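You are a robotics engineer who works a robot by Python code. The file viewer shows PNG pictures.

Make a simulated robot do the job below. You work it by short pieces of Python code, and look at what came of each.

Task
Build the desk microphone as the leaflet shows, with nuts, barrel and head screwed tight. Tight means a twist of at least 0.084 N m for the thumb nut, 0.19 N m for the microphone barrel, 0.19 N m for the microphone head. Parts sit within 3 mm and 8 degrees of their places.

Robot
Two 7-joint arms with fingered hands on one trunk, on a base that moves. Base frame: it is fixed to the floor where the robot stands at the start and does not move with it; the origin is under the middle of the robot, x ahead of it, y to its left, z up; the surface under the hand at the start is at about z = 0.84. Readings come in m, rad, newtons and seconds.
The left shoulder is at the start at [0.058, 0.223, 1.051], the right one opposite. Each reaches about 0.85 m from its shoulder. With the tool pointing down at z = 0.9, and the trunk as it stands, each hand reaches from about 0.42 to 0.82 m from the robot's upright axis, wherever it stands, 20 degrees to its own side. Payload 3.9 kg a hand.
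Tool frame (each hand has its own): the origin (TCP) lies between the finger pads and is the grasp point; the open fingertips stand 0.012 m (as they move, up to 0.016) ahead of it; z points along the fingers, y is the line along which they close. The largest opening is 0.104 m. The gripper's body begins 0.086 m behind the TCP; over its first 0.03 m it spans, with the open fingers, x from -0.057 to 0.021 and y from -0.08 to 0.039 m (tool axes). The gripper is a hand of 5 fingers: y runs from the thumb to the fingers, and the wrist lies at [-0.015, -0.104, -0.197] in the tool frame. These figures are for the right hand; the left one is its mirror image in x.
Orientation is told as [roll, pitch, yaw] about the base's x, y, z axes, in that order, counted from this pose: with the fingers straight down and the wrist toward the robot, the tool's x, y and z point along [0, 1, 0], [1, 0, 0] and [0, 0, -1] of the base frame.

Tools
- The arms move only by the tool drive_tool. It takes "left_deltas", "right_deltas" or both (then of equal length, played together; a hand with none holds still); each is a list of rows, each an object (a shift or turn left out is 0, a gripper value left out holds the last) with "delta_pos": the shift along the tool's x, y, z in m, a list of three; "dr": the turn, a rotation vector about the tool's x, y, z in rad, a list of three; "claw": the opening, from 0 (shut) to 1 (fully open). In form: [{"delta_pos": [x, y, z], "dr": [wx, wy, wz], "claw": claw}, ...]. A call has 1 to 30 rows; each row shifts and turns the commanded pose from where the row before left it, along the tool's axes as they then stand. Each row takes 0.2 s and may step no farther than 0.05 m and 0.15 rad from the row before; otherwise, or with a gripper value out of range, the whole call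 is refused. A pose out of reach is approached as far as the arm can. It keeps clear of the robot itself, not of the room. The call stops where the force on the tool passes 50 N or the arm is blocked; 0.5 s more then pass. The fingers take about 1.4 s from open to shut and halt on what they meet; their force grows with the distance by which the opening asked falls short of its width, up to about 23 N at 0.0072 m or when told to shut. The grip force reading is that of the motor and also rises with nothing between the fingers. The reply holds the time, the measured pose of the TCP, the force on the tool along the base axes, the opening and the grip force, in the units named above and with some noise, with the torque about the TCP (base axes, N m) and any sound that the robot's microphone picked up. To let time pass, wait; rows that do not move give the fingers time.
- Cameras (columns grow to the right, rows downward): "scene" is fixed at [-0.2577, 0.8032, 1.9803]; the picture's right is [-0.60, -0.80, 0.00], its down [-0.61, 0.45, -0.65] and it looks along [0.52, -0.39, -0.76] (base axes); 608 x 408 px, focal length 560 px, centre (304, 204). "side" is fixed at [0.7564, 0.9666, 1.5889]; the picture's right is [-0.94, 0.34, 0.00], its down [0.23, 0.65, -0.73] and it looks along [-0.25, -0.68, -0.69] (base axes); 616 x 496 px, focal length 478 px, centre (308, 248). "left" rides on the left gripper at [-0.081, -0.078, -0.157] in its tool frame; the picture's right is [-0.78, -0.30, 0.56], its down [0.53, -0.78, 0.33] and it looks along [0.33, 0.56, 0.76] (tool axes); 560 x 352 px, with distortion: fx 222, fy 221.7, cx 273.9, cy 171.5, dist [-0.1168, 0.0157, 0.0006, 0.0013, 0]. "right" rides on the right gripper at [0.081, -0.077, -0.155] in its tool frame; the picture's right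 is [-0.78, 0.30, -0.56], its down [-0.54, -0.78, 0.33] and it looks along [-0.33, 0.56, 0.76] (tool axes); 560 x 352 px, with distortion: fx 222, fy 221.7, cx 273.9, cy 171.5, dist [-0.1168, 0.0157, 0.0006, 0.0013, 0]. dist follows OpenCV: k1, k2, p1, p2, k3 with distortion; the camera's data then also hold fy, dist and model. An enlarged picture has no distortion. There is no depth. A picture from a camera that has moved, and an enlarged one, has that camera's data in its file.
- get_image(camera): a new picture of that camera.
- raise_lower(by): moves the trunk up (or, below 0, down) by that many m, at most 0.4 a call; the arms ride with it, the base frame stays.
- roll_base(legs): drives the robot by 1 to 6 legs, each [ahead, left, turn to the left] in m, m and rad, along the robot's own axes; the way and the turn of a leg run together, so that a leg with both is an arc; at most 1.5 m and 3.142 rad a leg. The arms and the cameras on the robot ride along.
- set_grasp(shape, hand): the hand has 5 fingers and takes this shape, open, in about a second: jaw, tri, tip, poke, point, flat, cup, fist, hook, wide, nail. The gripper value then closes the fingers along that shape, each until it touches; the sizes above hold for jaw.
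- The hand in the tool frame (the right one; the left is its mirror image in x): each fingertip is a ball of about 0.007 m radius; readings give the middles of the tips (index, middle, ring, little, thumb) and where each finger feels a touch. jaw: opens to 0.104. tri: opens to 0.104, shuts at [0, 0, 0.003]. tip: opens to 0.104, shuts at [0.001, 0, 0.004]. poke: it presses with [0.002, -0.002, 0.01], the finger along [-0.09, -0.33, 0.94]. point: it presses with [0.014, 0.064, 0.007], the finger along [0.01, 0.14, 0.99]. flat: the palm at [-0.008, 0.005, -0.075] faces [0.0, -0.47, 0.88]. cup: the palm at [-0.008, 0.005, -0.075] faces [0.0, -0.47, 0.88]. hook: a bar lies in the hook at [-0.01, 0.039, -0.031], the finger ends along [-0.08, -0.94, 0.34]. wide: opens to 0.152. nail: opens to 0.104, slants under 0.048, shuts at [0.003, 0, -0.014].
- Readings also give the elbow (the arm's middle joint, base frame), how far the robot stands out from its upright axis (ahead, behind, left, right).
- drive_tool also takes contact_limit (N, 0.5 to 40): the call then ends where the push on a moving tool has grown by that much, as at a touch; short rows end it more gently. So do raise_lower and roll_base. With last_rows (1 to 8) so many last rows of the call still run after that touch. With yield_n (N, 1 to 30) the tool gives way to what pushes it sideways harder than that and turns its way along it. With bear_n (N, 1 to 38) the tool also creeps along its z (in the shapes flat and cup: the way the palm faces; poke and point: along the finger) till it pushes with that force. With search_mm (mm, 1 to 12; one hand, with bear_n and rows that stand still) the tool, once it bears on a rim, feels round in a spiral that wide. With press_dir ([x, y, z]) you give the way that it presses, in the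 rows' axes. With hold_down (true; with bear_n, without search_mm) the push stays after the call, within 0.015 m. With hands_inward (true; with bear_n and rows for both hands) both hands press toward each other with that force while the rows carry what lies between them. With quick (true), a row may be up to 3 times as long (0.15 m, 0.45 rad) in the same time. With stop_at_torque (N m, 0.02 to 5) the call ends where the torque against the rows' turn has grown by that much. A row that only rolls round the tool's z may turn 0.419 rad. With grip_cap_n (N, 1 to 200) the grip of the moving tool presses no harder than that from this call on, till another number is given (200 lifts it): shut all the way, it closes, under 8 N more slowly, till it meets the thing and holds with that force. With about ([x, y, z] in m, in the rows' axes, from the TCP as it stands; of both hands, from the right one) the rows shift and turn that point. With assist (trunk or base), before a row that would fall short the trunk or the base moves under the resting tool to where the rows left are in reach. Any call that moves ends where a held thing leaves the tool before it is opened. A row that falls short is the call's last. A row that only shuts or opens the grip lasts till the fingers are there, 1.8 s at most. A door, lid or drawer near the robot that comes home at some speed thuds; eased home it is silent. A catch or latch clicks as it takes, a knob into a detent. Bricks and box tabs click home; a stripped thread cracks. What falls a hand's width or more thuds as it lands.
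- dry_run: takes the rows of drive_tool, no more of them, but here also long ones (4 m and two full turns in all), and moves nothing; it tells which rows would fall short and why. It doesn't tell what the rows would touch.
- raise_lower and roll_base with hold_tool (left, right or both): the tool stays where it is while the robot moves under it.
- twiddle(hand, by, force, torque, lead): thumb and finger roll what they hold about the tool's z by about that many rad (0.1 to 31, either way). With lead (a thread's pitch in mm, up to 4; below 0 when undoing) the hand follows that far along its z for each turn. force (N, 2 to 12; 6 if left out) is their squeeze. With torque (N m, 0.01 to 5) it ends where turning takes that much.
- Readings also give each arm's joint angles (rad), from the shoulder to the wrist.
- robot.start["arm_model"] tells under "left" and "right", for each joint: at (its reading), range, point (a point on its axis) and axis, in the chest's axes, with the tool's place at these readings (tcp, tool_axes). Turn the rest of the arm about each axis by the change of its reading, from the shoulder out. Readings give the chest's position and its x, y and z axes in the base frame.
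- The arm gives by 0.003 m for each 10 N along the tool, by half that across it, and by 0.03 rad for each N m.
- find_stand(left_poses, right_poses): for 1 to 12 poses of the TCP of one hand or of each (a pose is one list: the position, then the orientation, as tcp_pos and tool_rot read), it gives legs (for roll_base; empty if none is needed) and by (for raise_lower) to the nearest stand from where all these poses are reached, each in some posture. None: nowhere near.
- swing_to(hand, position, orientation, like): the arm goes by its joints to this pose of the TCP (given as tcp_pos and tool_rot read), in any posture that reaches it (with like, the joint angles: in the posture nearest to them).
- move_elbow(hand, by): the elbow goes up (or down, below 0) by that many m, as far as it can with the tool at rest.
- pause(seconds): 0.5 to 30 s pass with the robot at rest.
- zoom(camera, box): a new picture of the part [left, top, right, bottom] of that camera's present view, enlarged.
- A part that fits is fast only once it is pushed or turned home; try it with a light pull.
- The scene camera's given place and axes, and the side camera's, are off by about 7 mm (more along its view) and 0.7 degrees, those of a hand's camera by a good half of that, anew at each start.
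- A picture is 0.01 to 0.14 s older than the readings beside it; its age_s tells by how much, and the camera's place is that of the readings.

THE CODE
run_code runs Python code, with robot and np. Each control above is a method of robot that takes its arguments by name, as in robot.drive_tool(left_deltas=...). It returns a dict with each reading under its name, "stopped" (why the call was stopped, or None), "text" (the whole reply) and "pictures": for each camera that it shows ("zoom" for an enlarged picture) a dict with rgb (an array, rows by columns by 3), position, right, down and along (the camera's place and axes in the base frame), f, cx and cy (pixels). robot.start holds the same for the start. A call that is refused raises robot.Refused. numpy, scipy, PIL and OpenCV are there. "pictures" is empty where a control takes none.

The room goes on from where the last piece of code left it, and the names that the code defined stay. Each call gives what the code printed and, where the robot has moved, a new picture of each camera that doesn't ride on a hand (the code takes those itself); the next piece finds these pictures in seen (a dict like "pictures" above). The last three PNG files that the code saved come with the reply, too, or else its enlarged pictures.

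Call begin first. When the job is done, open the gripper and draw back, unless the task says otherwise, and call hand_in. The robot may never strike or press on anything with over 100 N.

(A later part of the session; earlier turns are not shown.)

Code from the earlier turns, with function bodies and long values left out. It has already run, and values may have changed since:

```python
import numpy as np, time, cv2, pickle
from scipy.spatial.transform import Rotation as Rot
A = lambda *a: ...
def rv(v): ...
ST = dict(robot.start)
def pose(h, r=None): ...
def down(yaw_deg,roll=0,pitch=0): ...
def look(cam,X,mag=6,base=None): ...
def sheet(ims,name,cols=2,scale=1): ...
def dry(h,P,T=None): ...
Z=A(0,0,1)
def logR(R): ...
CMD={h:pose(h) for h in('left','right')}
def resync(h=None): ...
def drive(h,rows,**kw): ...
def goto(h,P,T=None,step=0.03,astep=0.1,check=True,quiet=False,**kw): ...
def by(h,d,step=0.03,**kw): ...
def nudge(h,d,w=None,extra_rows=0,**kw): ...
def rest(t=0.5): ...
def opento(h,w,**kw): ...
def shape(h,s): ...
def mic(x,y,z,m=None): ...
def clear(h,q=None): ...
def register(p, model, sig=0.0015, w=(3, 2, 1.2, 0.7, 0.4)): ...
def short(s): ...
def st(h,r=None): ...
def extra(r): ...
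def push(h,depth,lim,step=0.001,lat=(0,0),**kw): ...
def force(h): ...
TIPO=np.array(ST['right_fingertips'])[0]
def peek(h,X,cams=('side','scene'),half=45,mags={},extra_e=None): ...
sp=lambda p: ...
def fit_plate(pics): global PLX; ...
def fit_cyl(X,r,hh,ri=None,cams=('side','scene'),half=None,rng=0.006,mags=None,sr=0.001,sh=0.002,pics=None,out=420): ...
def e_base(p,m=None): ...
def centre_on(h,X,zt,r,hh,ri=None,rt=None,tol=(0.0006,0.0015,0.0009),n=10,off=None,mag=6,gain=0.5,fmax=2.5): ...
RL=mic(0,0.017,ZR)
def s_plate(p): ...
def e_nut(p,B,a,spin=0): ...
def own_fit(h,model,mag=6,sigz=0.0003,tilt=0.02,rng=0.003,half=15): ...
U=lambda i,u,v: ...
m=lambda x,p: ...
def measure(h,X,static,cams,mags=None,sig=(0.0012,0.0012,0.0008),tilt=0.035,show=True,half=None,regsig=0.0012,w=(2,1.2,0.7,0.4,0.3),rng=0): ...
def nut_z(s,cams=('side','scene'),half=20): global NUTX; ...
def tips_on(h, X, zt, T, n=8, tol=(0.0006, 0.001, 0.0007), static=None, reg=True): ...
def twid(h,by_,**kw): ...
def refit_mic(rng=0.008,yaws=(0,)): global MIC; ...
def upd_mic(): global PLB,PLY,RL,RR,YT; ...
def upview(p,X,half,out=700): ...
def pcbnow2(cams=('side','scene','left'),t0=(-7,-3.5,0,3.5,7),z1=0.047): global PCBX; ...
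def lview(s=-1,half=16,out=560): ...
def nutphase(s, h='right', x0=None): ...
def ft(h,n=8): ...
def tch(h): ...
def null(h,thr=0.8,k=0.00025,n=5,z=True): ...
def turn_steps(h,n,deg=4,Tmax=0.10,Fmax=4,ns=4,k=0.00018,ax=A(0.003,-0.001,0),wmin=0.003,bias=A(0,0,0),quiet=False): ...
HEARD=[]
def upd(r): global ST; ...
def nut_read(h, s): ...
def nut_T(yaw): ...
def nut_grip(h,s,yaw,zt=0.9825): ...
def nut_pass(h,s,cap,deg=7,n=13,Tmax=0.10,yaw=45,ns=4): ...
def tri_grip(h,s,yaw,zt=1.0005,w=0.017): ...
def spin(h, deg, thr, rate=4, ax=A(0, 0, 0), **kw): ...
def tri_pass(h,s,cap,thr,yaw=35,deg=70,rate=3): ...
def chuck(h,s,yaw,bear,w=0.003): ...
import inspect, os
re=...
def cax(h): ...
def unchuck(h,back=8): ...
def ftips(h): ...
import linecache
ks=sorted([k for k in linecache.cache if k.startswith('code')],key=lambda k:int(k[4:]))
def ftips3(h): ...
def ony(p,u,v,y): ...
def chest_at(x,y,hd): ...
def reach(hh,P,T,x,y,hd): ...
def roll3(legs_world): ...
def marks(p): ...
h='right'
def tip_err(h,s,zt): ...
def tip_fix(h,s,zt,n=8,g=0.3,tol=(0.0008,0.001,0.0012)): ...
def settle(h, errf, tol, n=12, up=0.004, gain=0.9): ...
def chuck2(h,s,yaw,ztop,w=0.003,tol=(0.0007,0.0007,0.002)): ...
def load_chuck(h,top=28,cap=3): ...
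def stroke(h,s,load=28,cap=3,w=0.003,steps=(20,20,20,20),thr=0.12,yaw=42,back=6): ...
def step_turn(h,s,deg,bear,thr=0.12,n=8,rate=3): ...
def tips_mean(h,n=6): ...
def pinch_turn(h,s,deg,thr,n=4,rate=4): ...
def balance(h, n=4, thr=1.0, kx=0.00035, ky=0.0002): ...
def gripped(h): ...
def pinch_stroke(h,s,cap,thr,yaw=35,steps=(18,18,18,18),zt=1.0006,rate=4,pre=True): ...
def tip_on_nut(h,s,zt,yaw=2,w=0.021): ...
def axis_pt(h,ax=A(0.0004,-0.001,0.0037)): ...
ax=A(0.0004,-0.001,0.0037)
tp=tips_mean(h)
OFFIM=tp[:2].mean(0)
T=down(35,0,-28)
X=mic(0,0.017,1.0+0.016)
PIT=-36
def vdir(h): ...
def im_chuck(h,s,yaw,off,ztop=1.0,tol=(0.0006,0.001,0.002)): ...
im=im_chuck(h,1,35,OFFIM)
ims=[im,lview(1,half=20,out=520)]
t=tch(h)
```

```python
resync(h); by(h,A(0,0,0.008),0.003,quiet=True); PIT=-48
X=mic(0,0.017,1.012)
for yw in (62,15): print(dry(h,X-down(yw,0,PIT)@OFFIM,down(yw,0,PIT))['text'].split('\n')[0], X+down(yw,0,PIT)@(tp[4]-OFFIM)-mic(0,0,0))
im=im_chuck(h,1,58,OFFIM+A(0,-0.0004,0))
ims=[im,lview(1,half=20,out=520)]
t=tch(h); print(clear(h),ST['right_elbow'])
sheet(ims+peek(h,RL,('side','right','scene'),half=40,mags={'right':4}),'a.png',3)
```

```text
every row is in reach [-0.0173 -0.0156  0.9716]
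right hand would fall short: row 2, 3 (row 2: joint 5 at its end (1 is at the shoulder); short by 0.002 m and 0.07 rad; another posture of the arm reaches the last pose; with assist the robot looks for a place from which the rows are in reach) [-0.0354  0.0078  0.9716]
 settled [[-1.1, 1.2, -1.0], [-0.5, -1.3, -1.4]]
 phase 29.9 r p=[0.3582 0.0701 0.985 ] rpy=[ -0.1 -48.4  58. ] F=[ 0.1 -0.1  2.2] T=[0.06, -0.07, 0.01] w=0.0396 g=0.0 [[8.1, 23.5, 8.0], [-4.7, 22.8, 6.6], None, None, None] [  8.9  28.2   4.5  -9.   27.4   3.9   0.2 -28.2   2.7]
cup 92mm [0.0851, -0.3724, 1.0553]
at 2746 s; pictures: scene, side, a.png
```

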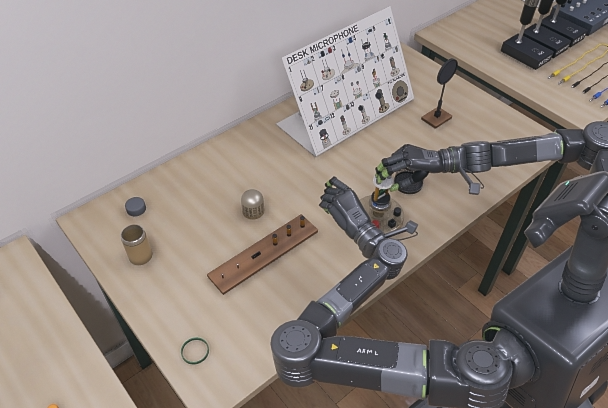

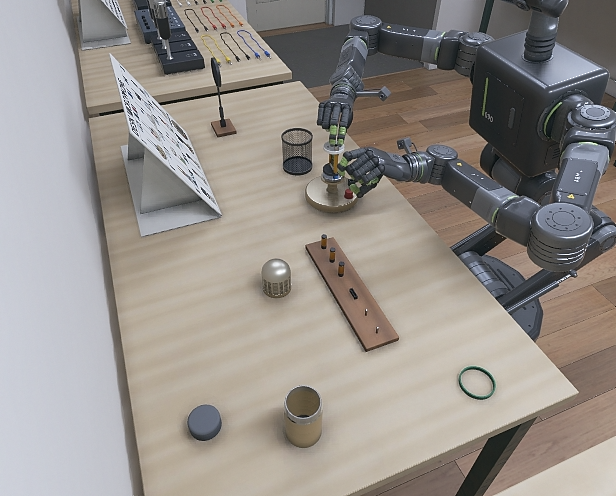

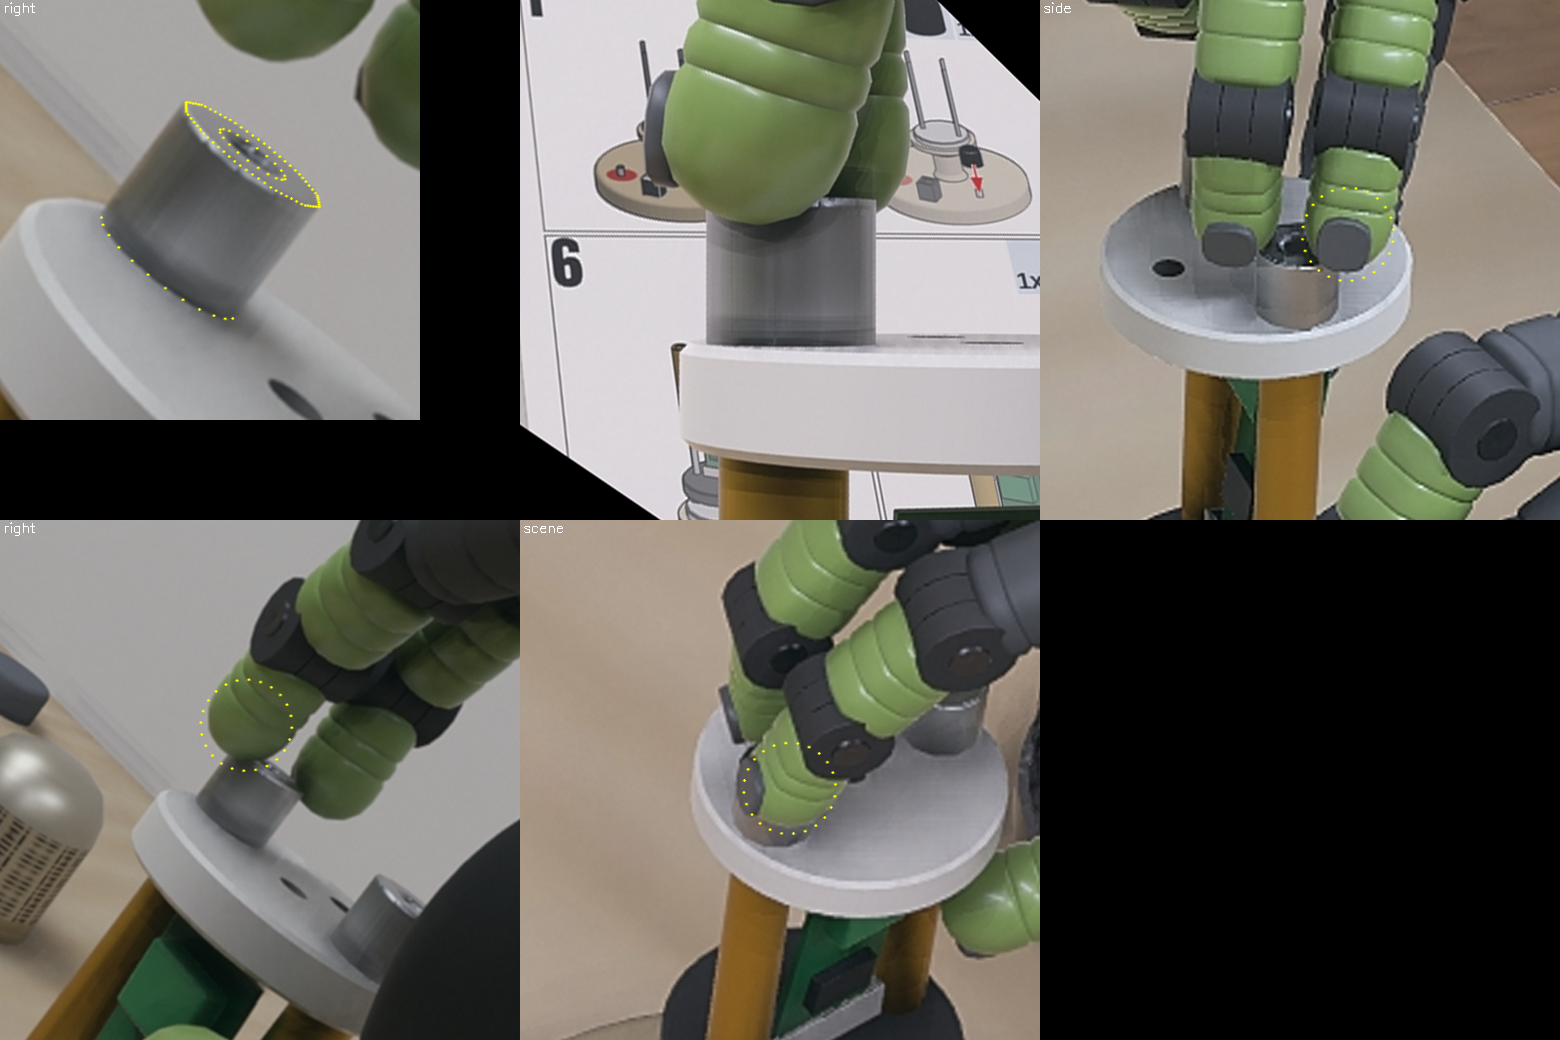

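```python
resync(h); by(h,A(0,0,0.004),0.002,quiet=True,contact_limit=2); by(h,A(-0.018,-0.008,0.002),0.004,quiet=True,contact_limit=2); print(st(h),tch(h))
by(h,A(-0.005,0,0.02),0.005,quiet=True,contact_limit=2)
opento(h,0.07); rest(); tp=tips_mean(h); print(tp[[0,1,4]]*1000); OFFIM=tp[:2].mean(0); PIT=-38
X=mic(0,0.017,1.007)
for yw in (55,30,5): print(dry(h,X-down(yw,0,PIT)@OFFIM,down(yw,0,PIT))['text'].split('\n')[0][:120], X+down(yw,0,PIT)@(tp[4]-OFFIM)-mic(0,0,0))
im=im_chuck(h,1,55,OFFIM+A(-0.001,0,0))
ims=[im,lview(1,half=20,out=520)]
print(clear(h),ST['right_elbow'])
sheet(ims+peek(h,RL,('side','right','scene'),half=40,mags={'right':4}),'a.png',3)
```

```text
r p=[0.3409 0.0637 0.9894] rpy=[  0.1 -48.2  57.9] F=[ 0.3  0.1 -0.4] T=[0.01, 0.02, 0.02] w=0.0397 g=0.0 [None, None, None, None, None]
[[  8.7  42.    4. ]
 [ -8.5  42.2   4.1]
 [  0.5 -43.3   3.1]]
every row is in reach [-0.0387 -0.0384  0.9552]
every row is in reach [-0.0584 -0.0166  0.9552]
every row is in reach [-0.0671  0.0115  0.9552]
Traceback (most recent call last):
  File "code281", line 6, in <module>
    im=im_chuck(h,1,55,OFFIM+A(-0.001,0,0))
  File "code279", line 15, in im_chuck
    if not settle(h,errf,(0.0006,0.0015,0.002),n=20,gain=0.7): raise RuntimeError('not centred')
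           ~~~~~~^^^^^^^^^^^^^^^^^^^^^^^^^^^^^^^^^^^^^^^^^^^^
  File "code262", line 5, in settle
    rest(); e=errf(); et=pose(h)[1].T@e; log.append((et*1000).round(1).tolist())
              ~~~~^^
  File "code279", line 13, in errf
    if q<0.15: sheet([im],'a.png'); raise RuntimeError('nut not found')
                                    ^^^^^^^^^^^^^^^^^^^^^^^^^^^^^^^^^^^
RuntimeError: nut not found
at 2760 s; pictures: scene, side, a.png
```

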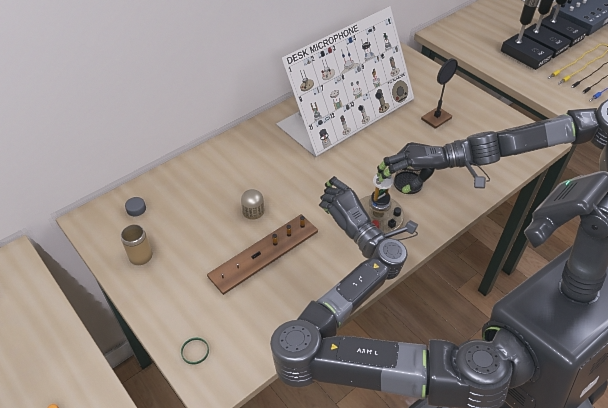

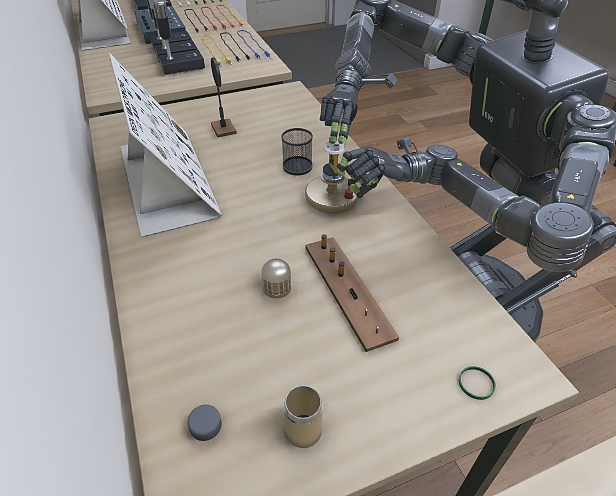

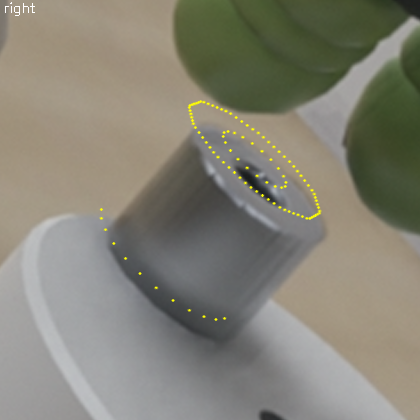

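```python
CORR={1:A(0,0,0),-1:A(0,0,0)}
def im_go(h,s,yaw,off,ztop=1.0):
    X=mic(0,0.017*s,0)+CORR[s]; T=down(yaw,0,PIT); resync(h); zc=ztop+0.0105
    P,T0=CMD[h]; c=P+T0@off
    if c[2]<zc+0.003: by(h,A(0,0,zc+0.004-c[2]),0.004,quiet=True)
    n=max(2,int(np.ceil(Rot.from_matrix(T0.T@T).magnitude()/0.1))); P,T0=CMD[h]; c0=P+T0@off; c1=A(X[0],X[1],zc+0.004); w=logR(T@T0.T); rows=[]; Pp,Tp=P,T0
    n=max(n,int(np.linalg.norm(c1-c0)/0.008)+1)
    for i in range(1,n+1):
        u=i/n; Ti=rv(w*u)@T0; Pi=c0+(c1-c0)*u-Ti@off; rows.append({'delta_pos':(Tp.T@(Pi-Pp)).tolist(),'dr':logR(Tp.T@Ti).tolist()}); Pp,Tp=Pi,Ti
    drive(h,rows); goto(h,A(X[0],X[1],zc)-T@off,T,step=0.003,quiet=True)
    def errf(): P,Tm=pose(h); return A(X[0],X[1],zc)-(P+Tm@off)
    if not settle(h,errf,(0.0006,0.0014,0.0014),n=20,gain=0.7): raise RuntimeError('not centred')
    r=drive(h,[{}]*12,bear_n=5,press_dir=vdir(h)); print(st(h),tch(h),ftips3(h))
def touches(h,n=6,idx=(0,1)):
    L=[]
    for k in range(n):
        upd(robot.drive_tool(**{h+'_deltas':[{}]})); t=tch(h)
        if all(t[i] is not None for i in idx): L.append([t[i] for i in idx])
    return np.mean(L,0)/1000 if L else None
im_go(h,1,55,OFFIM); t=touches(h); print(t)
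sheet([lview(1,half=20,out=520)]+peek(h,RL,('side','right','scene'),half=30,mags={'right':5}),'a.png',2)
```

```text
settled [[0.4, -1.8, 2.5], [1.3, 1.8, -1.2], [-2.2, -0.9, -0.4], [0.8, -0.9, 1.5], [1.2, 1.0, -2.5], [-0.3, 0.3, 0.2]]
r p=[0.347  0.0605 0.9807] rpy=[  0.2 -38.8  54.6] F=[-0.2 -0.2  2.7] T=[0.13, -0.14, -0.05] w=0.0719 g=0.1 [[7.1, 40.0, 8.4], [-7.3, 39.3, 7.3], None, None, None] [  8.7  42.    4.   -8.5  42.2   4.1   0.5 -43.3   3.1]
[[ 0.0065  0.0403  0.0082]
 [-0.006   0.0402  0.0085]]
at 2775 s; pictures: scene, side, a.png
```

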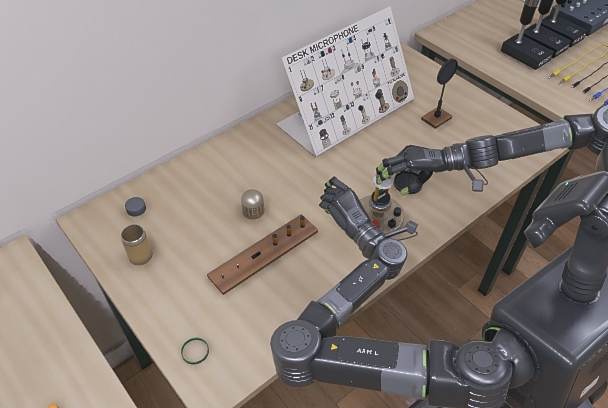

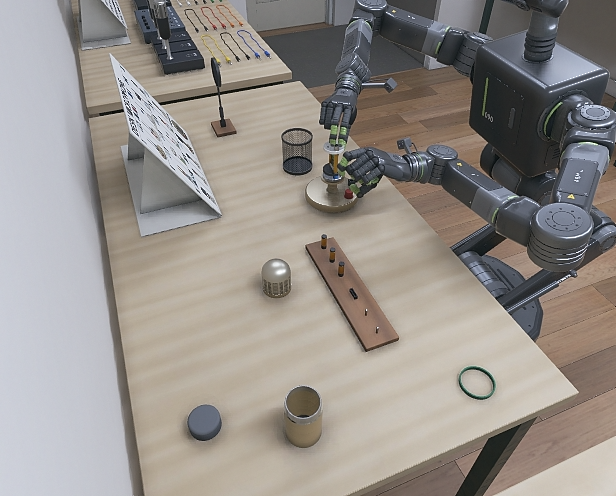

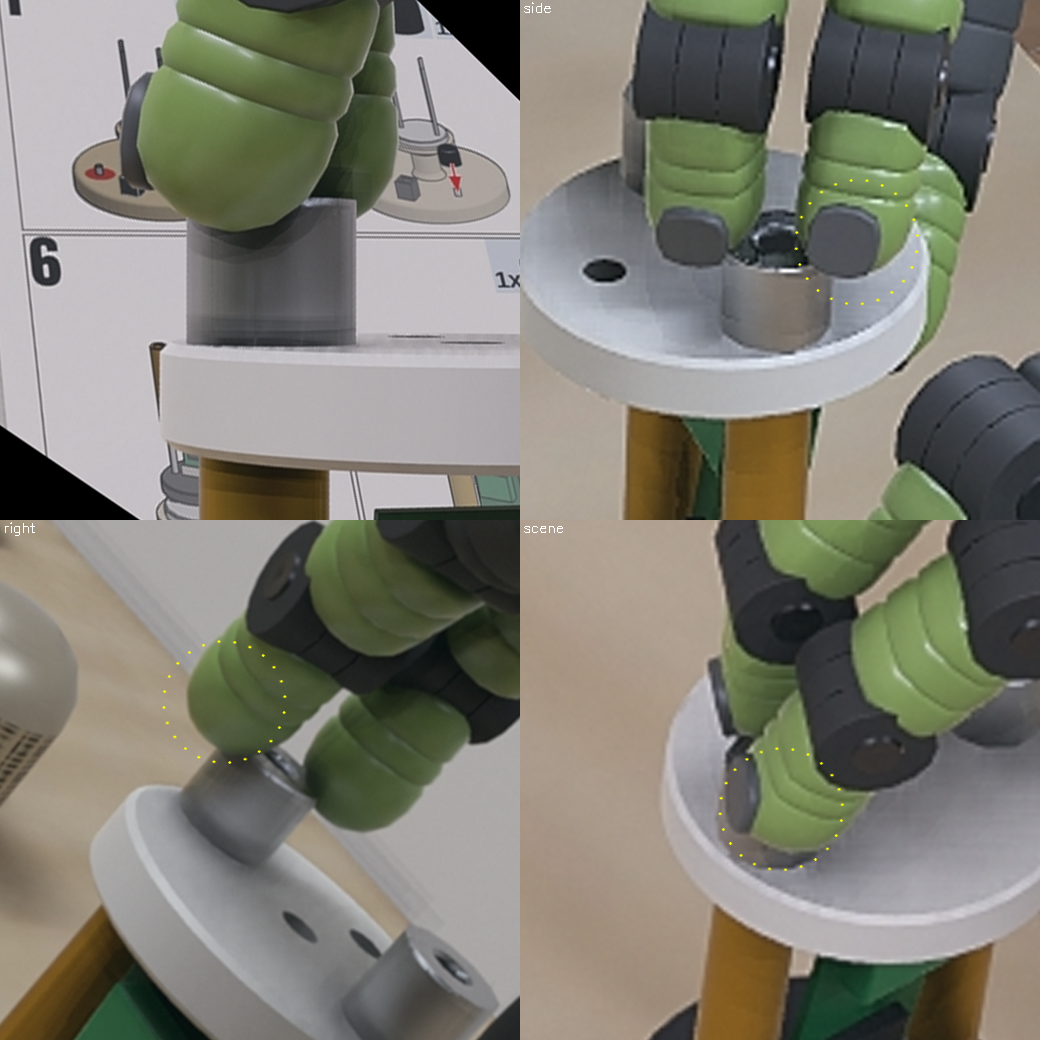

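```python
def im_ok(h):
    f=ftips3(h); t=tch(h); return t[0] is not None and t[1] is not None and f[0]-f[3]<21.5
def im_load(h,loads):
    for b in loads:
        r=drive(h,[{}]*7,bear_n=b,press_dir=vdir(h)); print(b,st(h),tch(h)[:2],ftips3(h)[:6])
        if not im_ok(h): return False
        if np.linalg.norm(force(h)[:2])>2.0: null(h,z=False,k=0.0002,thr=1.5,n=2)
    return True
ok=im_load(h,(10,15,20)); print(ok,st(h))
sheet([lview(1,half=20,out=520)]+peek(h,RL,('side','right'),half=30,mags={'right':5}),'a.png',3)
```

```text
10 r p=[0.3478 0.062  0.9784] rpy=[  0.1 -39.2  54.5] F=[0.7 0.4 8.6] T=[0.24, -0.24, 0.03] w=0.0715 g=0.0 [[6.5, 40.1, 8.2], [-6.2, 40.0, 8.3]] [ 7.1 42.3  4.3 -9.  42.5  4.1]
15 r p=[0.3474 0.059  0.9774] rpy=[  0.1 -39.9  54.8] F=[ 0.4 -0.4 13.5] T=[0.46, -0.28, -0.05] w=0.071 g=0.0 [[7.0, 41.1, 6.6], [-4.3, 41.1, 6.9]] [ 9.  43.6  3.8 -9.2 41.5  4.8]
20 r p=[0.3452 0.0575 0.9692] rpy=[  0.2 -39.9  54.5] F=[-0.3 -3.1 15.6] T=[0.56, -0.22, 0.02] w=0.0699 g=0.2 [[7.1, 43.7, 7.3], [-4.5, 44.6, 3.1]] [ 11.4  40.6   4.2 -10.1  40.9   3. ]
False r p=[0.3452 0.0575 0.9692] rpy=[  0.2 -39.9  54.5] F=[-0.3 -3.1 15.6] T=[0.56, -0.22, 0.02] w=0.0699 g=0.2
at 2781 s; pictures: scene, side, a.png
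```

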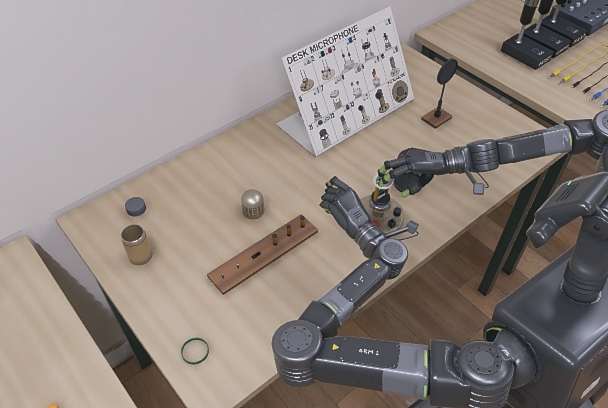

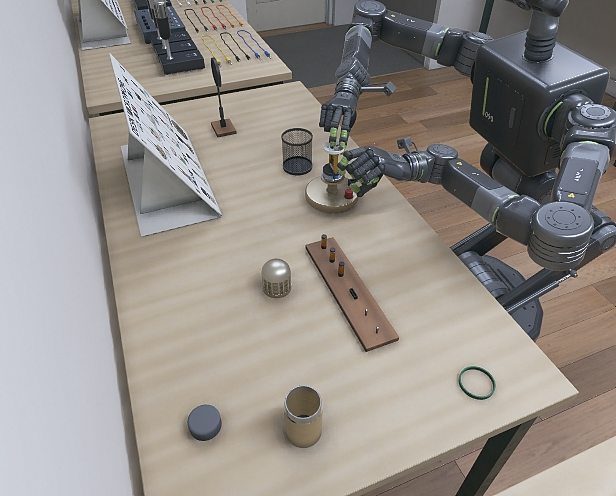

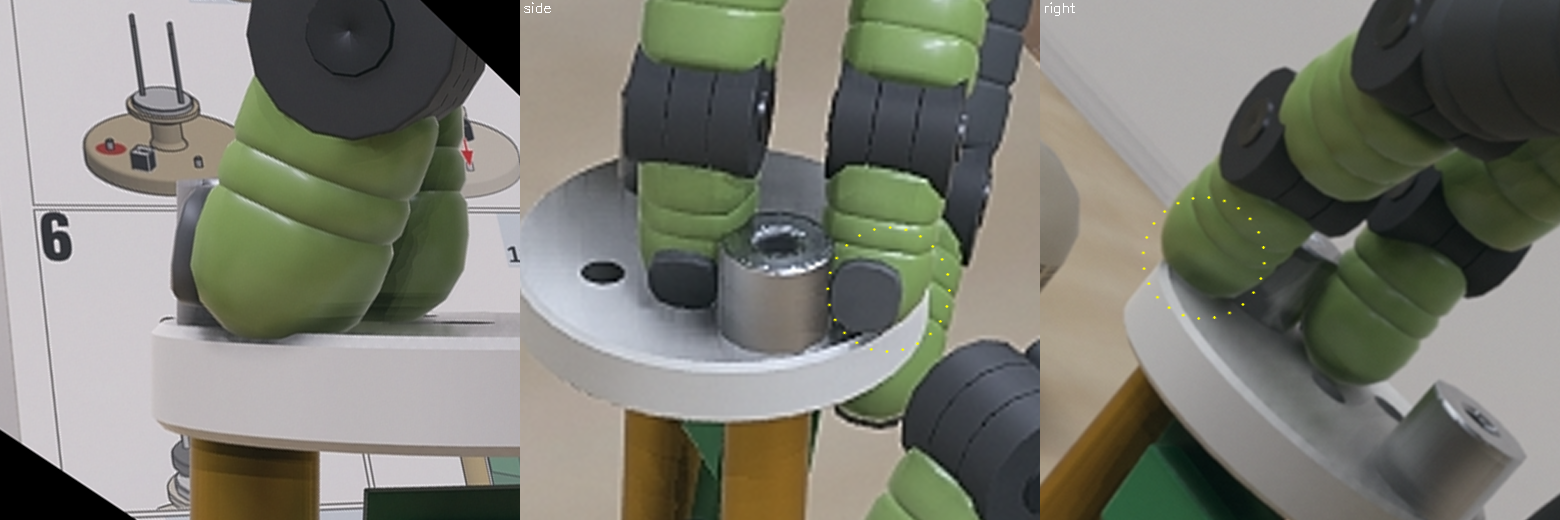

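```python
for k in range(14):
    F=force(h)
    if F[2]<0.3: break
    nudge(h,np.r_[np.clip(F[:2]*0.00015,-0.0005,0.0005),np.clip(F[2]*0.00015,0.0007,0.002)],extra_rows=2)
print(st(h),tch(h)); resync(h)
r=by(h,A(-0.008,-0.011,0.006),0.002,quiet=True,contact_limit=3); print(st(h),tch(h))
r=by(h,A(-0.012,-0.012,0.02),0.004,quiet=True,contact_limit=3); print(st(h),tch(h))
by(h,A(-0.01,0,0.05),0.01,quiet=True)
goto(h,mic(-0.01,0.0,1.06),down(30),step=0.015,quiet=True); shape(h,'tip'); opento(h,0.02); rest()
ims=refit_mic(rng=0.006); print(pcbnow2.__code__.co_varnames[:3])
sheet(ims+[lview(1,half=16,out=450)],'a.png',3)
```

```text
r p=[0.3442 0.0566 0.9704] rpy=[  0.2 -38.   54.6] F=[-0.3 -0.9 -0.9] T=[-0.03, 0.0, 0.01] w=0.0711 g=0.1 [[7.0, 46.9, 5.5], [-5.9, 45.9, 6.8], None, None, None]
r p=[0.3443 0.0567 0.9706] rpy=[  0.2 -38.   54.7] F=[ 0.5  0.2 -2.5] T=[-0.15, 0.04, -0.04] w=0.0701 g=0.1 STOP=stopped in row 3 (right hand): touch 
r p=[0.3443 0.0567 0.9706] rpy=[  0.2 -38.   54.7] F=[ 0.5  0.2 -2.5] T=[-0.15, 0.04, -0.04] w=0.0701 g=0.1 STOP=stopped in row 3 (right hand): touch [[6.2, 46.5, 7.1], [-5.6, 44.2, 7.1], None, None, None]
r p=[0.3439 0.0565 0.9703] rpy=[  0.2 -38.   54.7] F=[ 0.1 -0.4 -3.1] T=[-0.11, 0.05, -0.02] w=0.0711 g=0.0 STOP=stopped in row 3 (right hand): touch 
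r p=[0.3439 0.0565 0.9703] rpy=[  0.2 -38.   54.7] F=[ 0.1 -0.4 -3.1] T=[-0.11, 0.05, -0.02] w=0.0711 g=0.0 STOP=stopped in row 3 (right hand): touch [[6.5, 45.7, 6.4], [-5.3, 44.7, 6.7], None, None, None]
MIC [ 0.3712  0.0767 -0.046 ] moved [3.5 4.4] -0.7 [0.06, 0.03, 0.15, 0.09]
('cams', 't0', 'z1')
at 2802 s; pictures: scene, side, a.png
```

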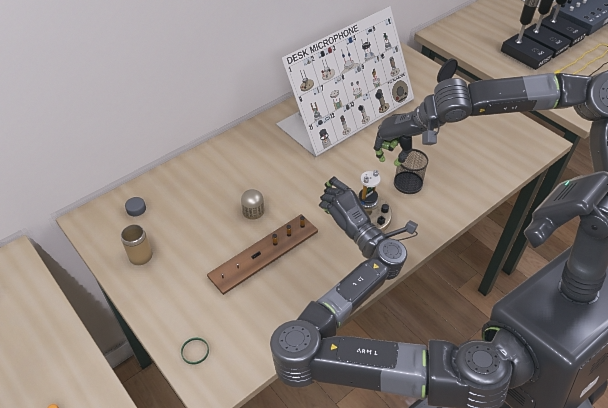

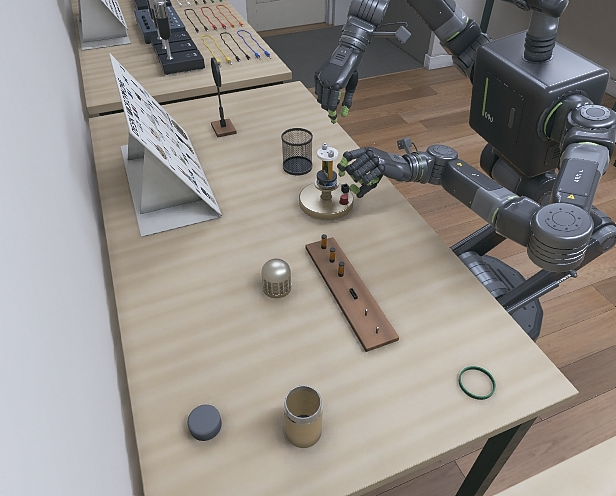

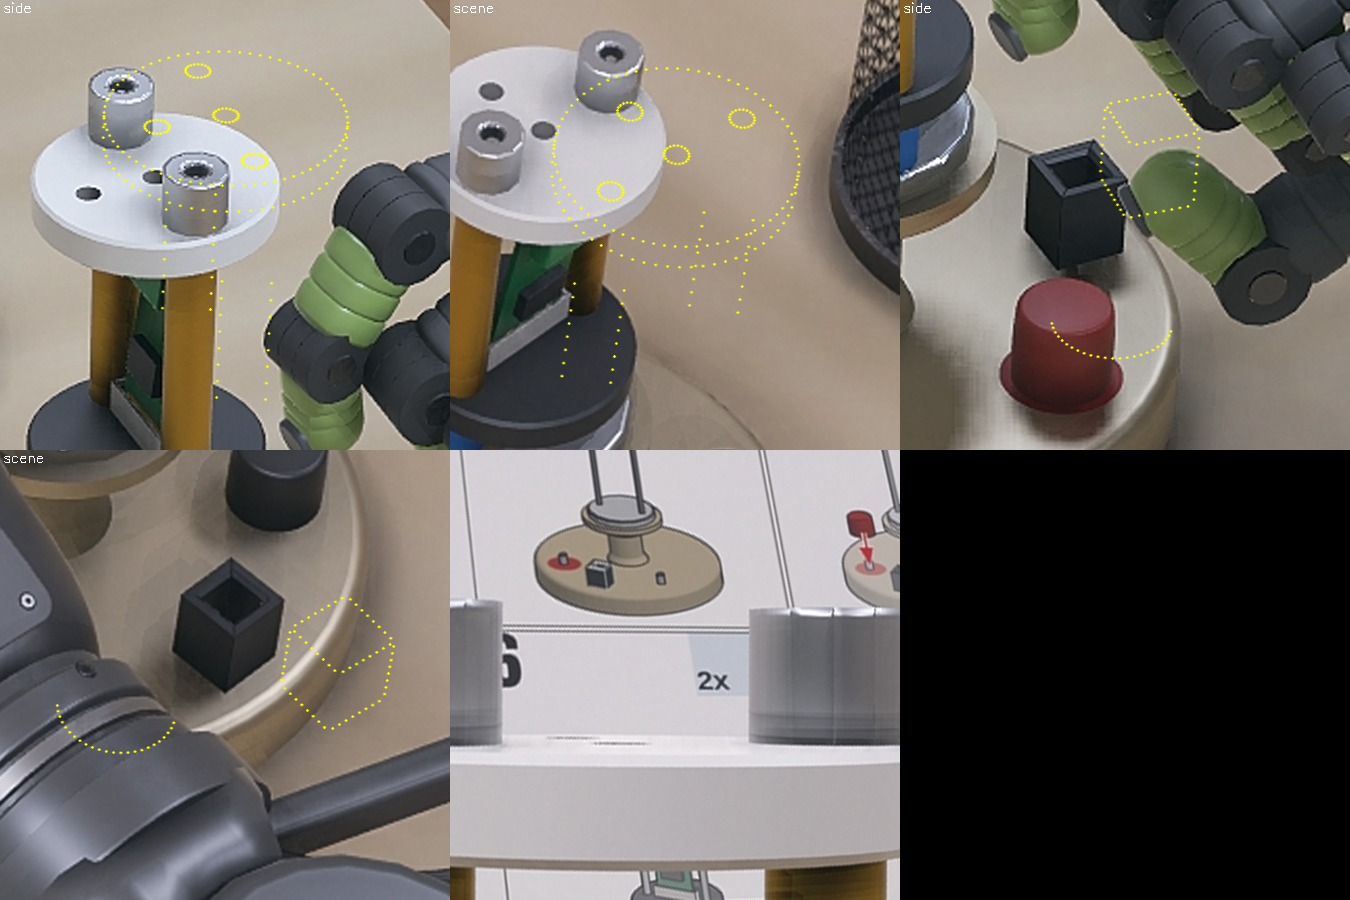

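```python
print(HEARD, st(h), st('left'))
MIC=A(0.3677+0.013,0.0723+0.025,-0.12); upd_mic()
ims=refit_mic(rng=0.012,yaws=(0,-5,5,-10)); ims=refit_mic(rng=0.003,yaws=(0,-2,2))
p0=robot.start['pictures']; 
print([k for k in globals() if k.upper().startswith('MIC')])
sheet(ims,'a.png',2)
```

```text
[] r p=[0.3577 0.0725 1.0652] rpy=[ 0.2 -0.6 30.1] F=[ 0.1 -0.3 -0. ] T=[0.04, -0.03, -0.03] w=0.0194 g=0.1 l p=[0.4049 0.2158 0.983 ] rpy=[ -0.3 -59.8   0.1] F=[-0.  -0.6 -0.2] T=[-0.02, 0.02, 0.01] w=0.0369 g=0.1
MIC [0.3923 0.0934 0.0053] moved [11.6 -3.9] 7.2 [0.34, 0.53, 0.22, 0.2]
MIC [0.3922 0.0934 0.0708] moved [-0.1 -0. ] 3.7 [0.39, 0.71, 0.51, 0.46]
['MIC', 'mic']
at 2802 s; pictures: a.png
```

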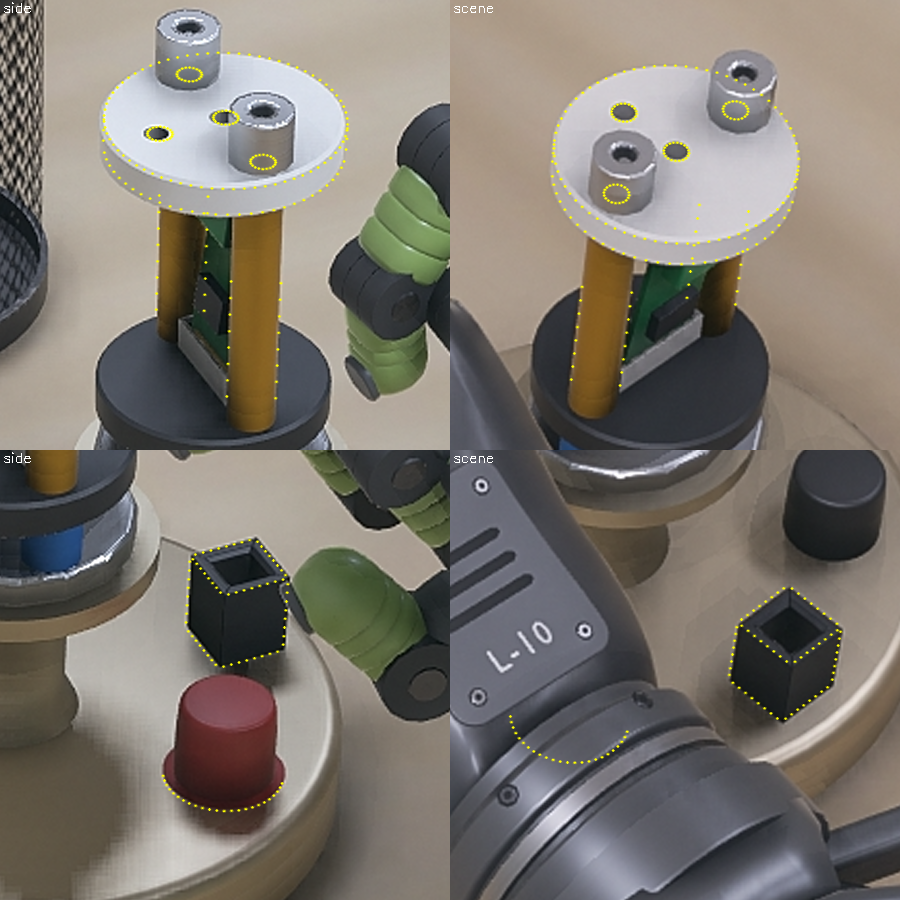

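```python
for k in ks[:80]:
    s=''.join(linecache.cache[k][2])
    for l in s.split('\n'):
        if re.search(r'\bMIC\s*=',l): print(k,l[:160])
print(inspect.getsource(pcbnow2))
o=pcbnow2(('side','scene','left')) 
print(type(o))
```

```text
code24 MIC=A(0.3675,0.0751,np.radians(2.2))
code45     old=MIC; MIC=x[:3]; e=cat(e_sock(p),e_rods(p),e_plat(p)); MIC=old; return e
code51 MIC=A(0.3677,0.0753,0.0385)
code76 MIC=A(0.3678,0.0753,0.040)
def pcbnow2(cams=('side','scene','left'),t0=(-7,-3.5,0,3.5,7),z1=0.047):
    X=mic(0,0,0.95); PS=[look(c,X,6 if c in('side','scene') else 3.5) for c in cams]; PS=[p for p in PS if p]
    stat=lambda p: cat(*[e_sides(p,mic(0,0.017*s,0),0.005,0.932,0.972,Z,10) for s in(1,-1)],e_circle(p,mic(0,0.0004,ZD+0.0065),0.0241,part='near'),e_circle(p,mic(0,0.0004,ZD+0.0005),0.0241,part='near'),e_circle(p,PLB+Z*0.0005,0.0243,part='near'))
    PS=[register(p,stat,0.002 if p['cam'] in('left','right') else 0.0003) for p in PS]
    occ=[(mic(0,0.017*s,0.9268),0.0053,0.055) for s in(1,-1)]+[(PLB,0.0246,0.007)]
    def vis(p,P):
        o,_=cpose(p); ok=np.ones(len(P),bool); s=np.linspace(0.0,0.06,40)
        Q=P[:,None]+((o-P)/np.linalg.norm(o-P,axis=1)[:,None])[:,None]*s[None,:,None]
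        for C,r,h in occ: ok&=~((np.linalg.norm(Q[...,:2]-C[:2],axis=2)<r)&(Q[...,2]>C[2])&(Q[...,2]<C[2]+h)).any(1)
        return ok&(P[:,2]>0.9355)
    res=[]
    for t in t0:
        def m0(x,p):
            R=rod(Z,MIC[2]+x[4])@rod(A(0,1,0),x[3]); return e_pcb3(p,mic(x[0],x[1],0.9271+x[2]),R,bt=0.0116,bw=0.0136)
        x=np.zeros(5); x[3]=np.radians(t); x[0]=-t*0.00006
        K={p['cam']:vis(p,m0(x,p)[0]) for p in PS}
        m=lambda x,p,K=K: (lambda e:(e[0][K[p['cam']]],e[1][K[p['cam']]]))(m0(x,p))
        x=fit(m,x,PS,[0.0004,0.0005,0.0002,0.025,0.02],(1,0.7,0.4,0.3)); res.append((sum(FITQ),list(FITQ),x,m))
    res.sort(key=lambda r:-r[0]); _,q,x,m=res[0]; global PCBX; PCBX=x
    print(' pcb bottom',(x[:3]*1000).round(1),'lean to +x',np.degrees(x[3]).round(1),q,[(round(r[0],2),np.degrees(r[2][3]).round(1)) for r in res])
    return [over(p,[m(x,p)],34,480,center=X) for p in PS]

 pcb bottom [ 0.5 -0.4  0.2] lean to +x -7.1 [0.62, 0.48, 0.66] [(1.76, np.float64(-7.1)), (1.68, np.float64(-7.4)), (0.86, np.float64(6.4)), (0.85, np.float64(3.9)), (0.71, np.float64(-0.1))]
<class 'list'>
at 2802 s; pictures: 5449_zoom.png, 5450_zoom.png, 5452_zoom.png
```

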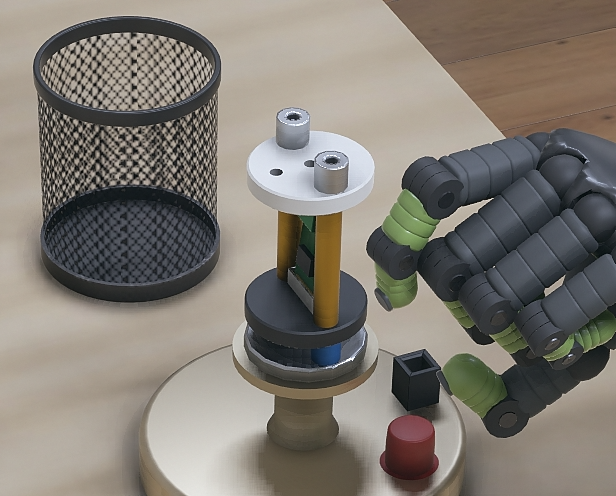

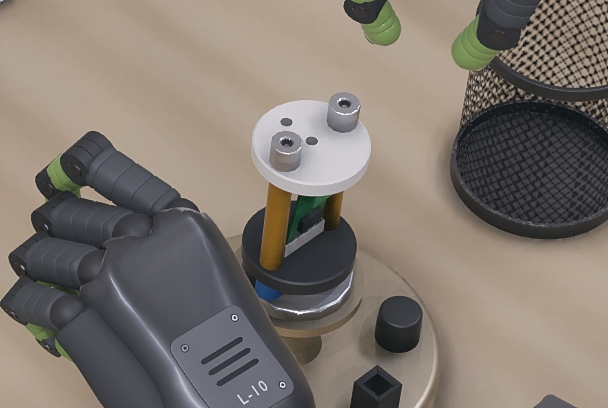

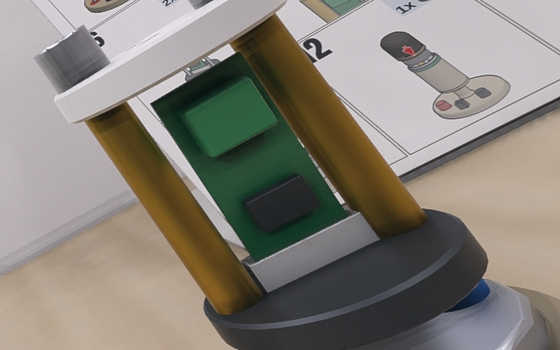

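```python
class Halt(Exception): pass
def G(r):
    if r and r['stopped']: raise Halt(short(r['stopped']))
    return r
print(TIPO)
resync()
G(by('left',A(-0.02,0.04,0.05),0.015,quiet=True,contact_limit=4)); shape('left','poke'); rest(); print(np.array(ST['left_fingertips']))
TL=down(-60,0,-40); tipL=A(-0.002,-0.002,0.003)
XH=mic(0.018,0.044,0.861+0.007)
for dz in(0.10,0.0): print(dry('left',XH+A(-0.01,0.02,0)*(dz>0)+Z*dz-TL@tipL,TL)['text'].split('\n')[0][:200])
```

```text
[0.0017 0.0012 0.0028]
[[-0.0022  0.0001  0.0019]
 [ 0.008  -0.0043 -0.047 ]
 [ 0.0245 -0.0073 -0.0549]
 [ 0.0365 -0.0085 -0.0613]
 [-0.0057 -0.0031 -0.0414]]
every row is in reach
every row is in reach
at 2807 s; pictures: scene, side
```

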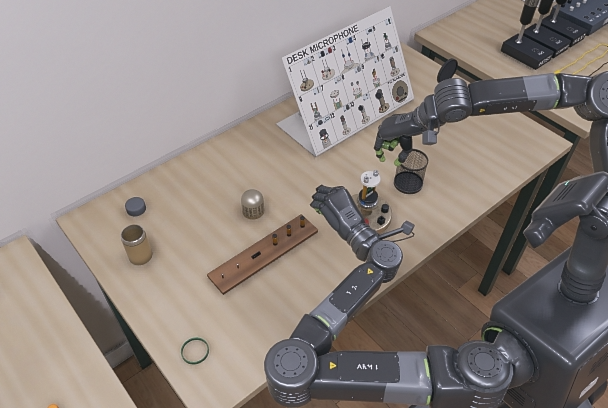

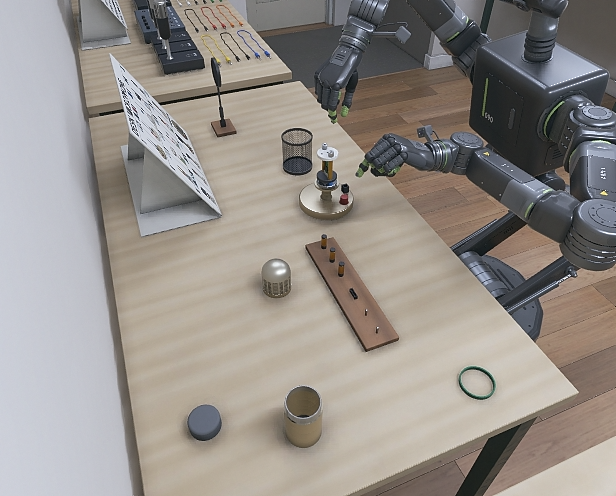

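```python
L='left'; tipL=A(-0.002,0.0,0.002)
G(goto(L,XH+A(-0.03,0.07,0.11)-TL@tipL,TL,step=0.02,quiet=True))
G(goto(L,XH+A(-0.008,0.025,0.035)-TL@tipL,TL,step=0.01,quiet=True,contact_limit=3))
G(goto(L,XH+A(0,0,0.008)-TL@tipL,TL,step=0.005,quiet=True,contact_limit=3)); rest(); print(st(L),ST['left_elbow'])
sheet(peek(L,XH+Z*0.03,('side','scene','left'),half=90,mags={'side':4,'scene':5,'left':1.5}),'a.png',3)
```

```text
l p=[0.4076 0.14   0.8771] rpy=[  0. -40. -60.] F=[ 0.   0.3 -0.2] T=[-0.02, 0.0, -0.01] w=0.0001 g=0.2 [0.1138, 0.5293, 1.0613]
at 2817 s; pictures: scene, side, a.png
```

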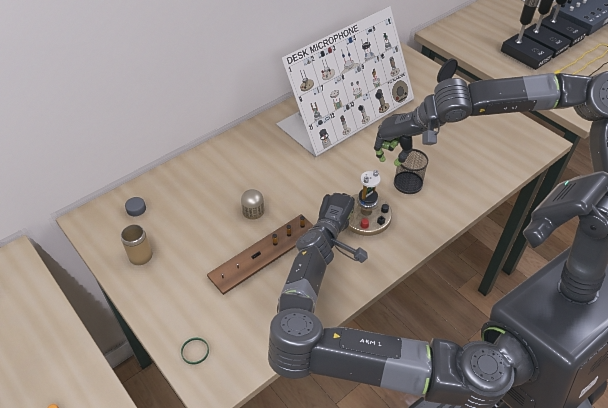

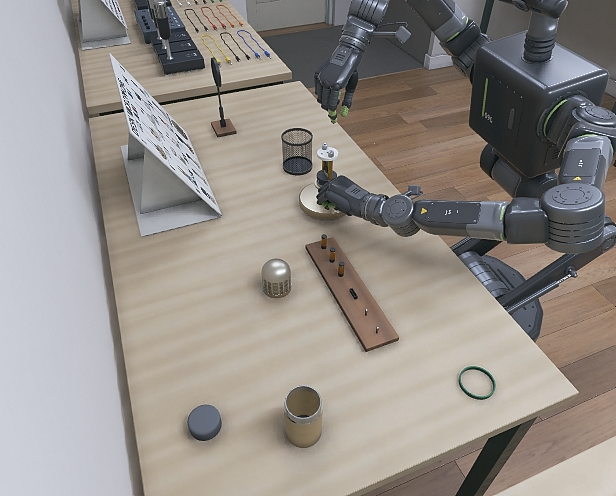

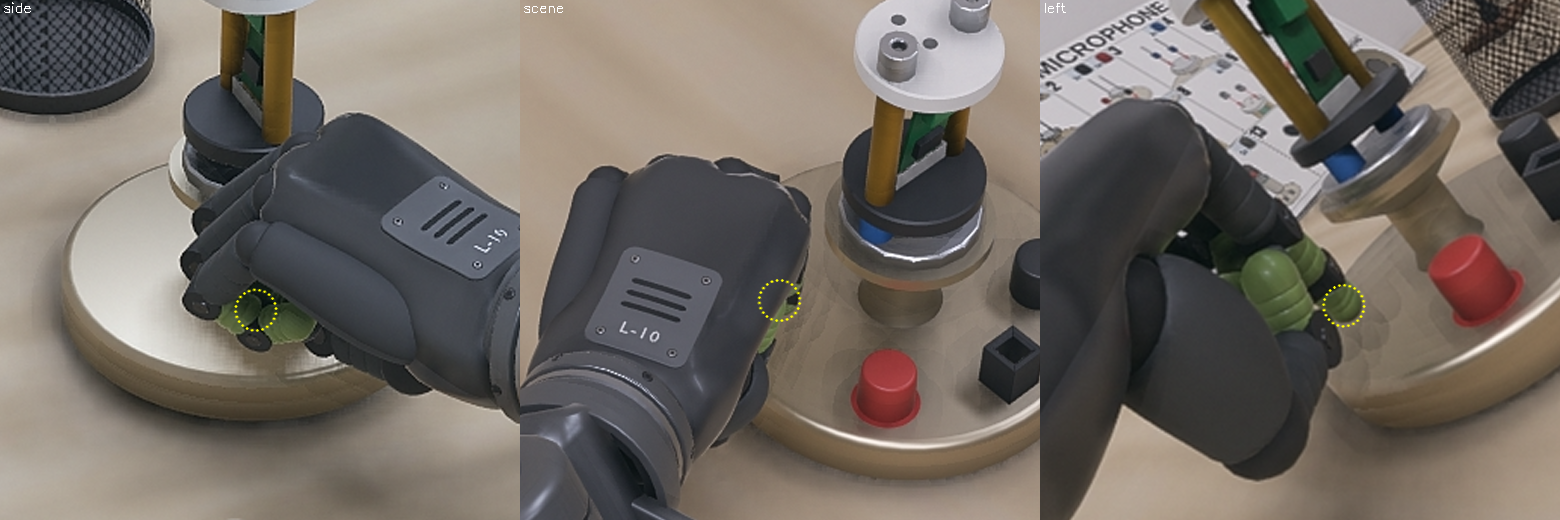

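```python
s=push(L,0.014,2.0,step=0.0015); print(tch(L))
assert s and pose(L)[0][2]<0.875
r=drive(L,[{}]*8,bear_n=10,press_dir=vdir(L)); print(st(L),tch(L))
r=drive(L,[{}]*10,bear_n=22,press_dir=vdir(L),hold_down=True); print(st(L),tch(L),extra(r))
rest(1.0); print(st(L),tch(L))
X=mic(0,0.017,0.995); q=[register(look(c,X,6),s_plate,0.001) for c in('side','scene')]; print([p['reg']*1000 for p in q])
sheet(peek(L,XH+Z*0.02,('side','left'),half=60,mags={'side':5,'left':2})+[lview(1,half=20,out=520)],'a.png',3)
```

```text
l p=[0.4076 0.1401 0.8683] rpy=[ -0.1 -40.2 -60. ] F=[ 0.1 -0.6  1.8] T=[0.0, -0.02, 0.03] w=0.0001 g=0.1 | stopped in row 10 (left hand): touch 
[[-2.0, -3.9, 7.1], None, None, None, None]
l p=[0.4083 0.1404 0.8658] rpy=[  0.1 -40.4 -60.2] F=[-0.5  0.5  7.8] T=[-0.06, 0.02, -0.01] w=0.0001 g=0.0 [[-2.3, -1.2, 7.2], None, None, None, None]
l p=[0.407  0.1414 0.8644] rpy=[  0.2 -41.1 -60.4] F=[-2.4  2.8 19.6] T=[-0.11, 0.0, -0.02] w=0.0001 g=0.0 [[-2.1, -0.1, 5.6], None, None, None, None] 
l p=[0.4068 0.1417 0.8643] rpy=[  0.2 -41.1 -60.4] F=[-3.1  3.6 21.6] T=[-0.08, 0.01, -0.01] w=0.0001 g=0.1 [[-2.2, 1.1, 7.5], None, None, None, None]
[array([0.7269, 0.065 , 0.2076]), array([-0.1795,  0.3408,  0.4704])]
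at 2825 s; pictures: scene, side, a.png
```

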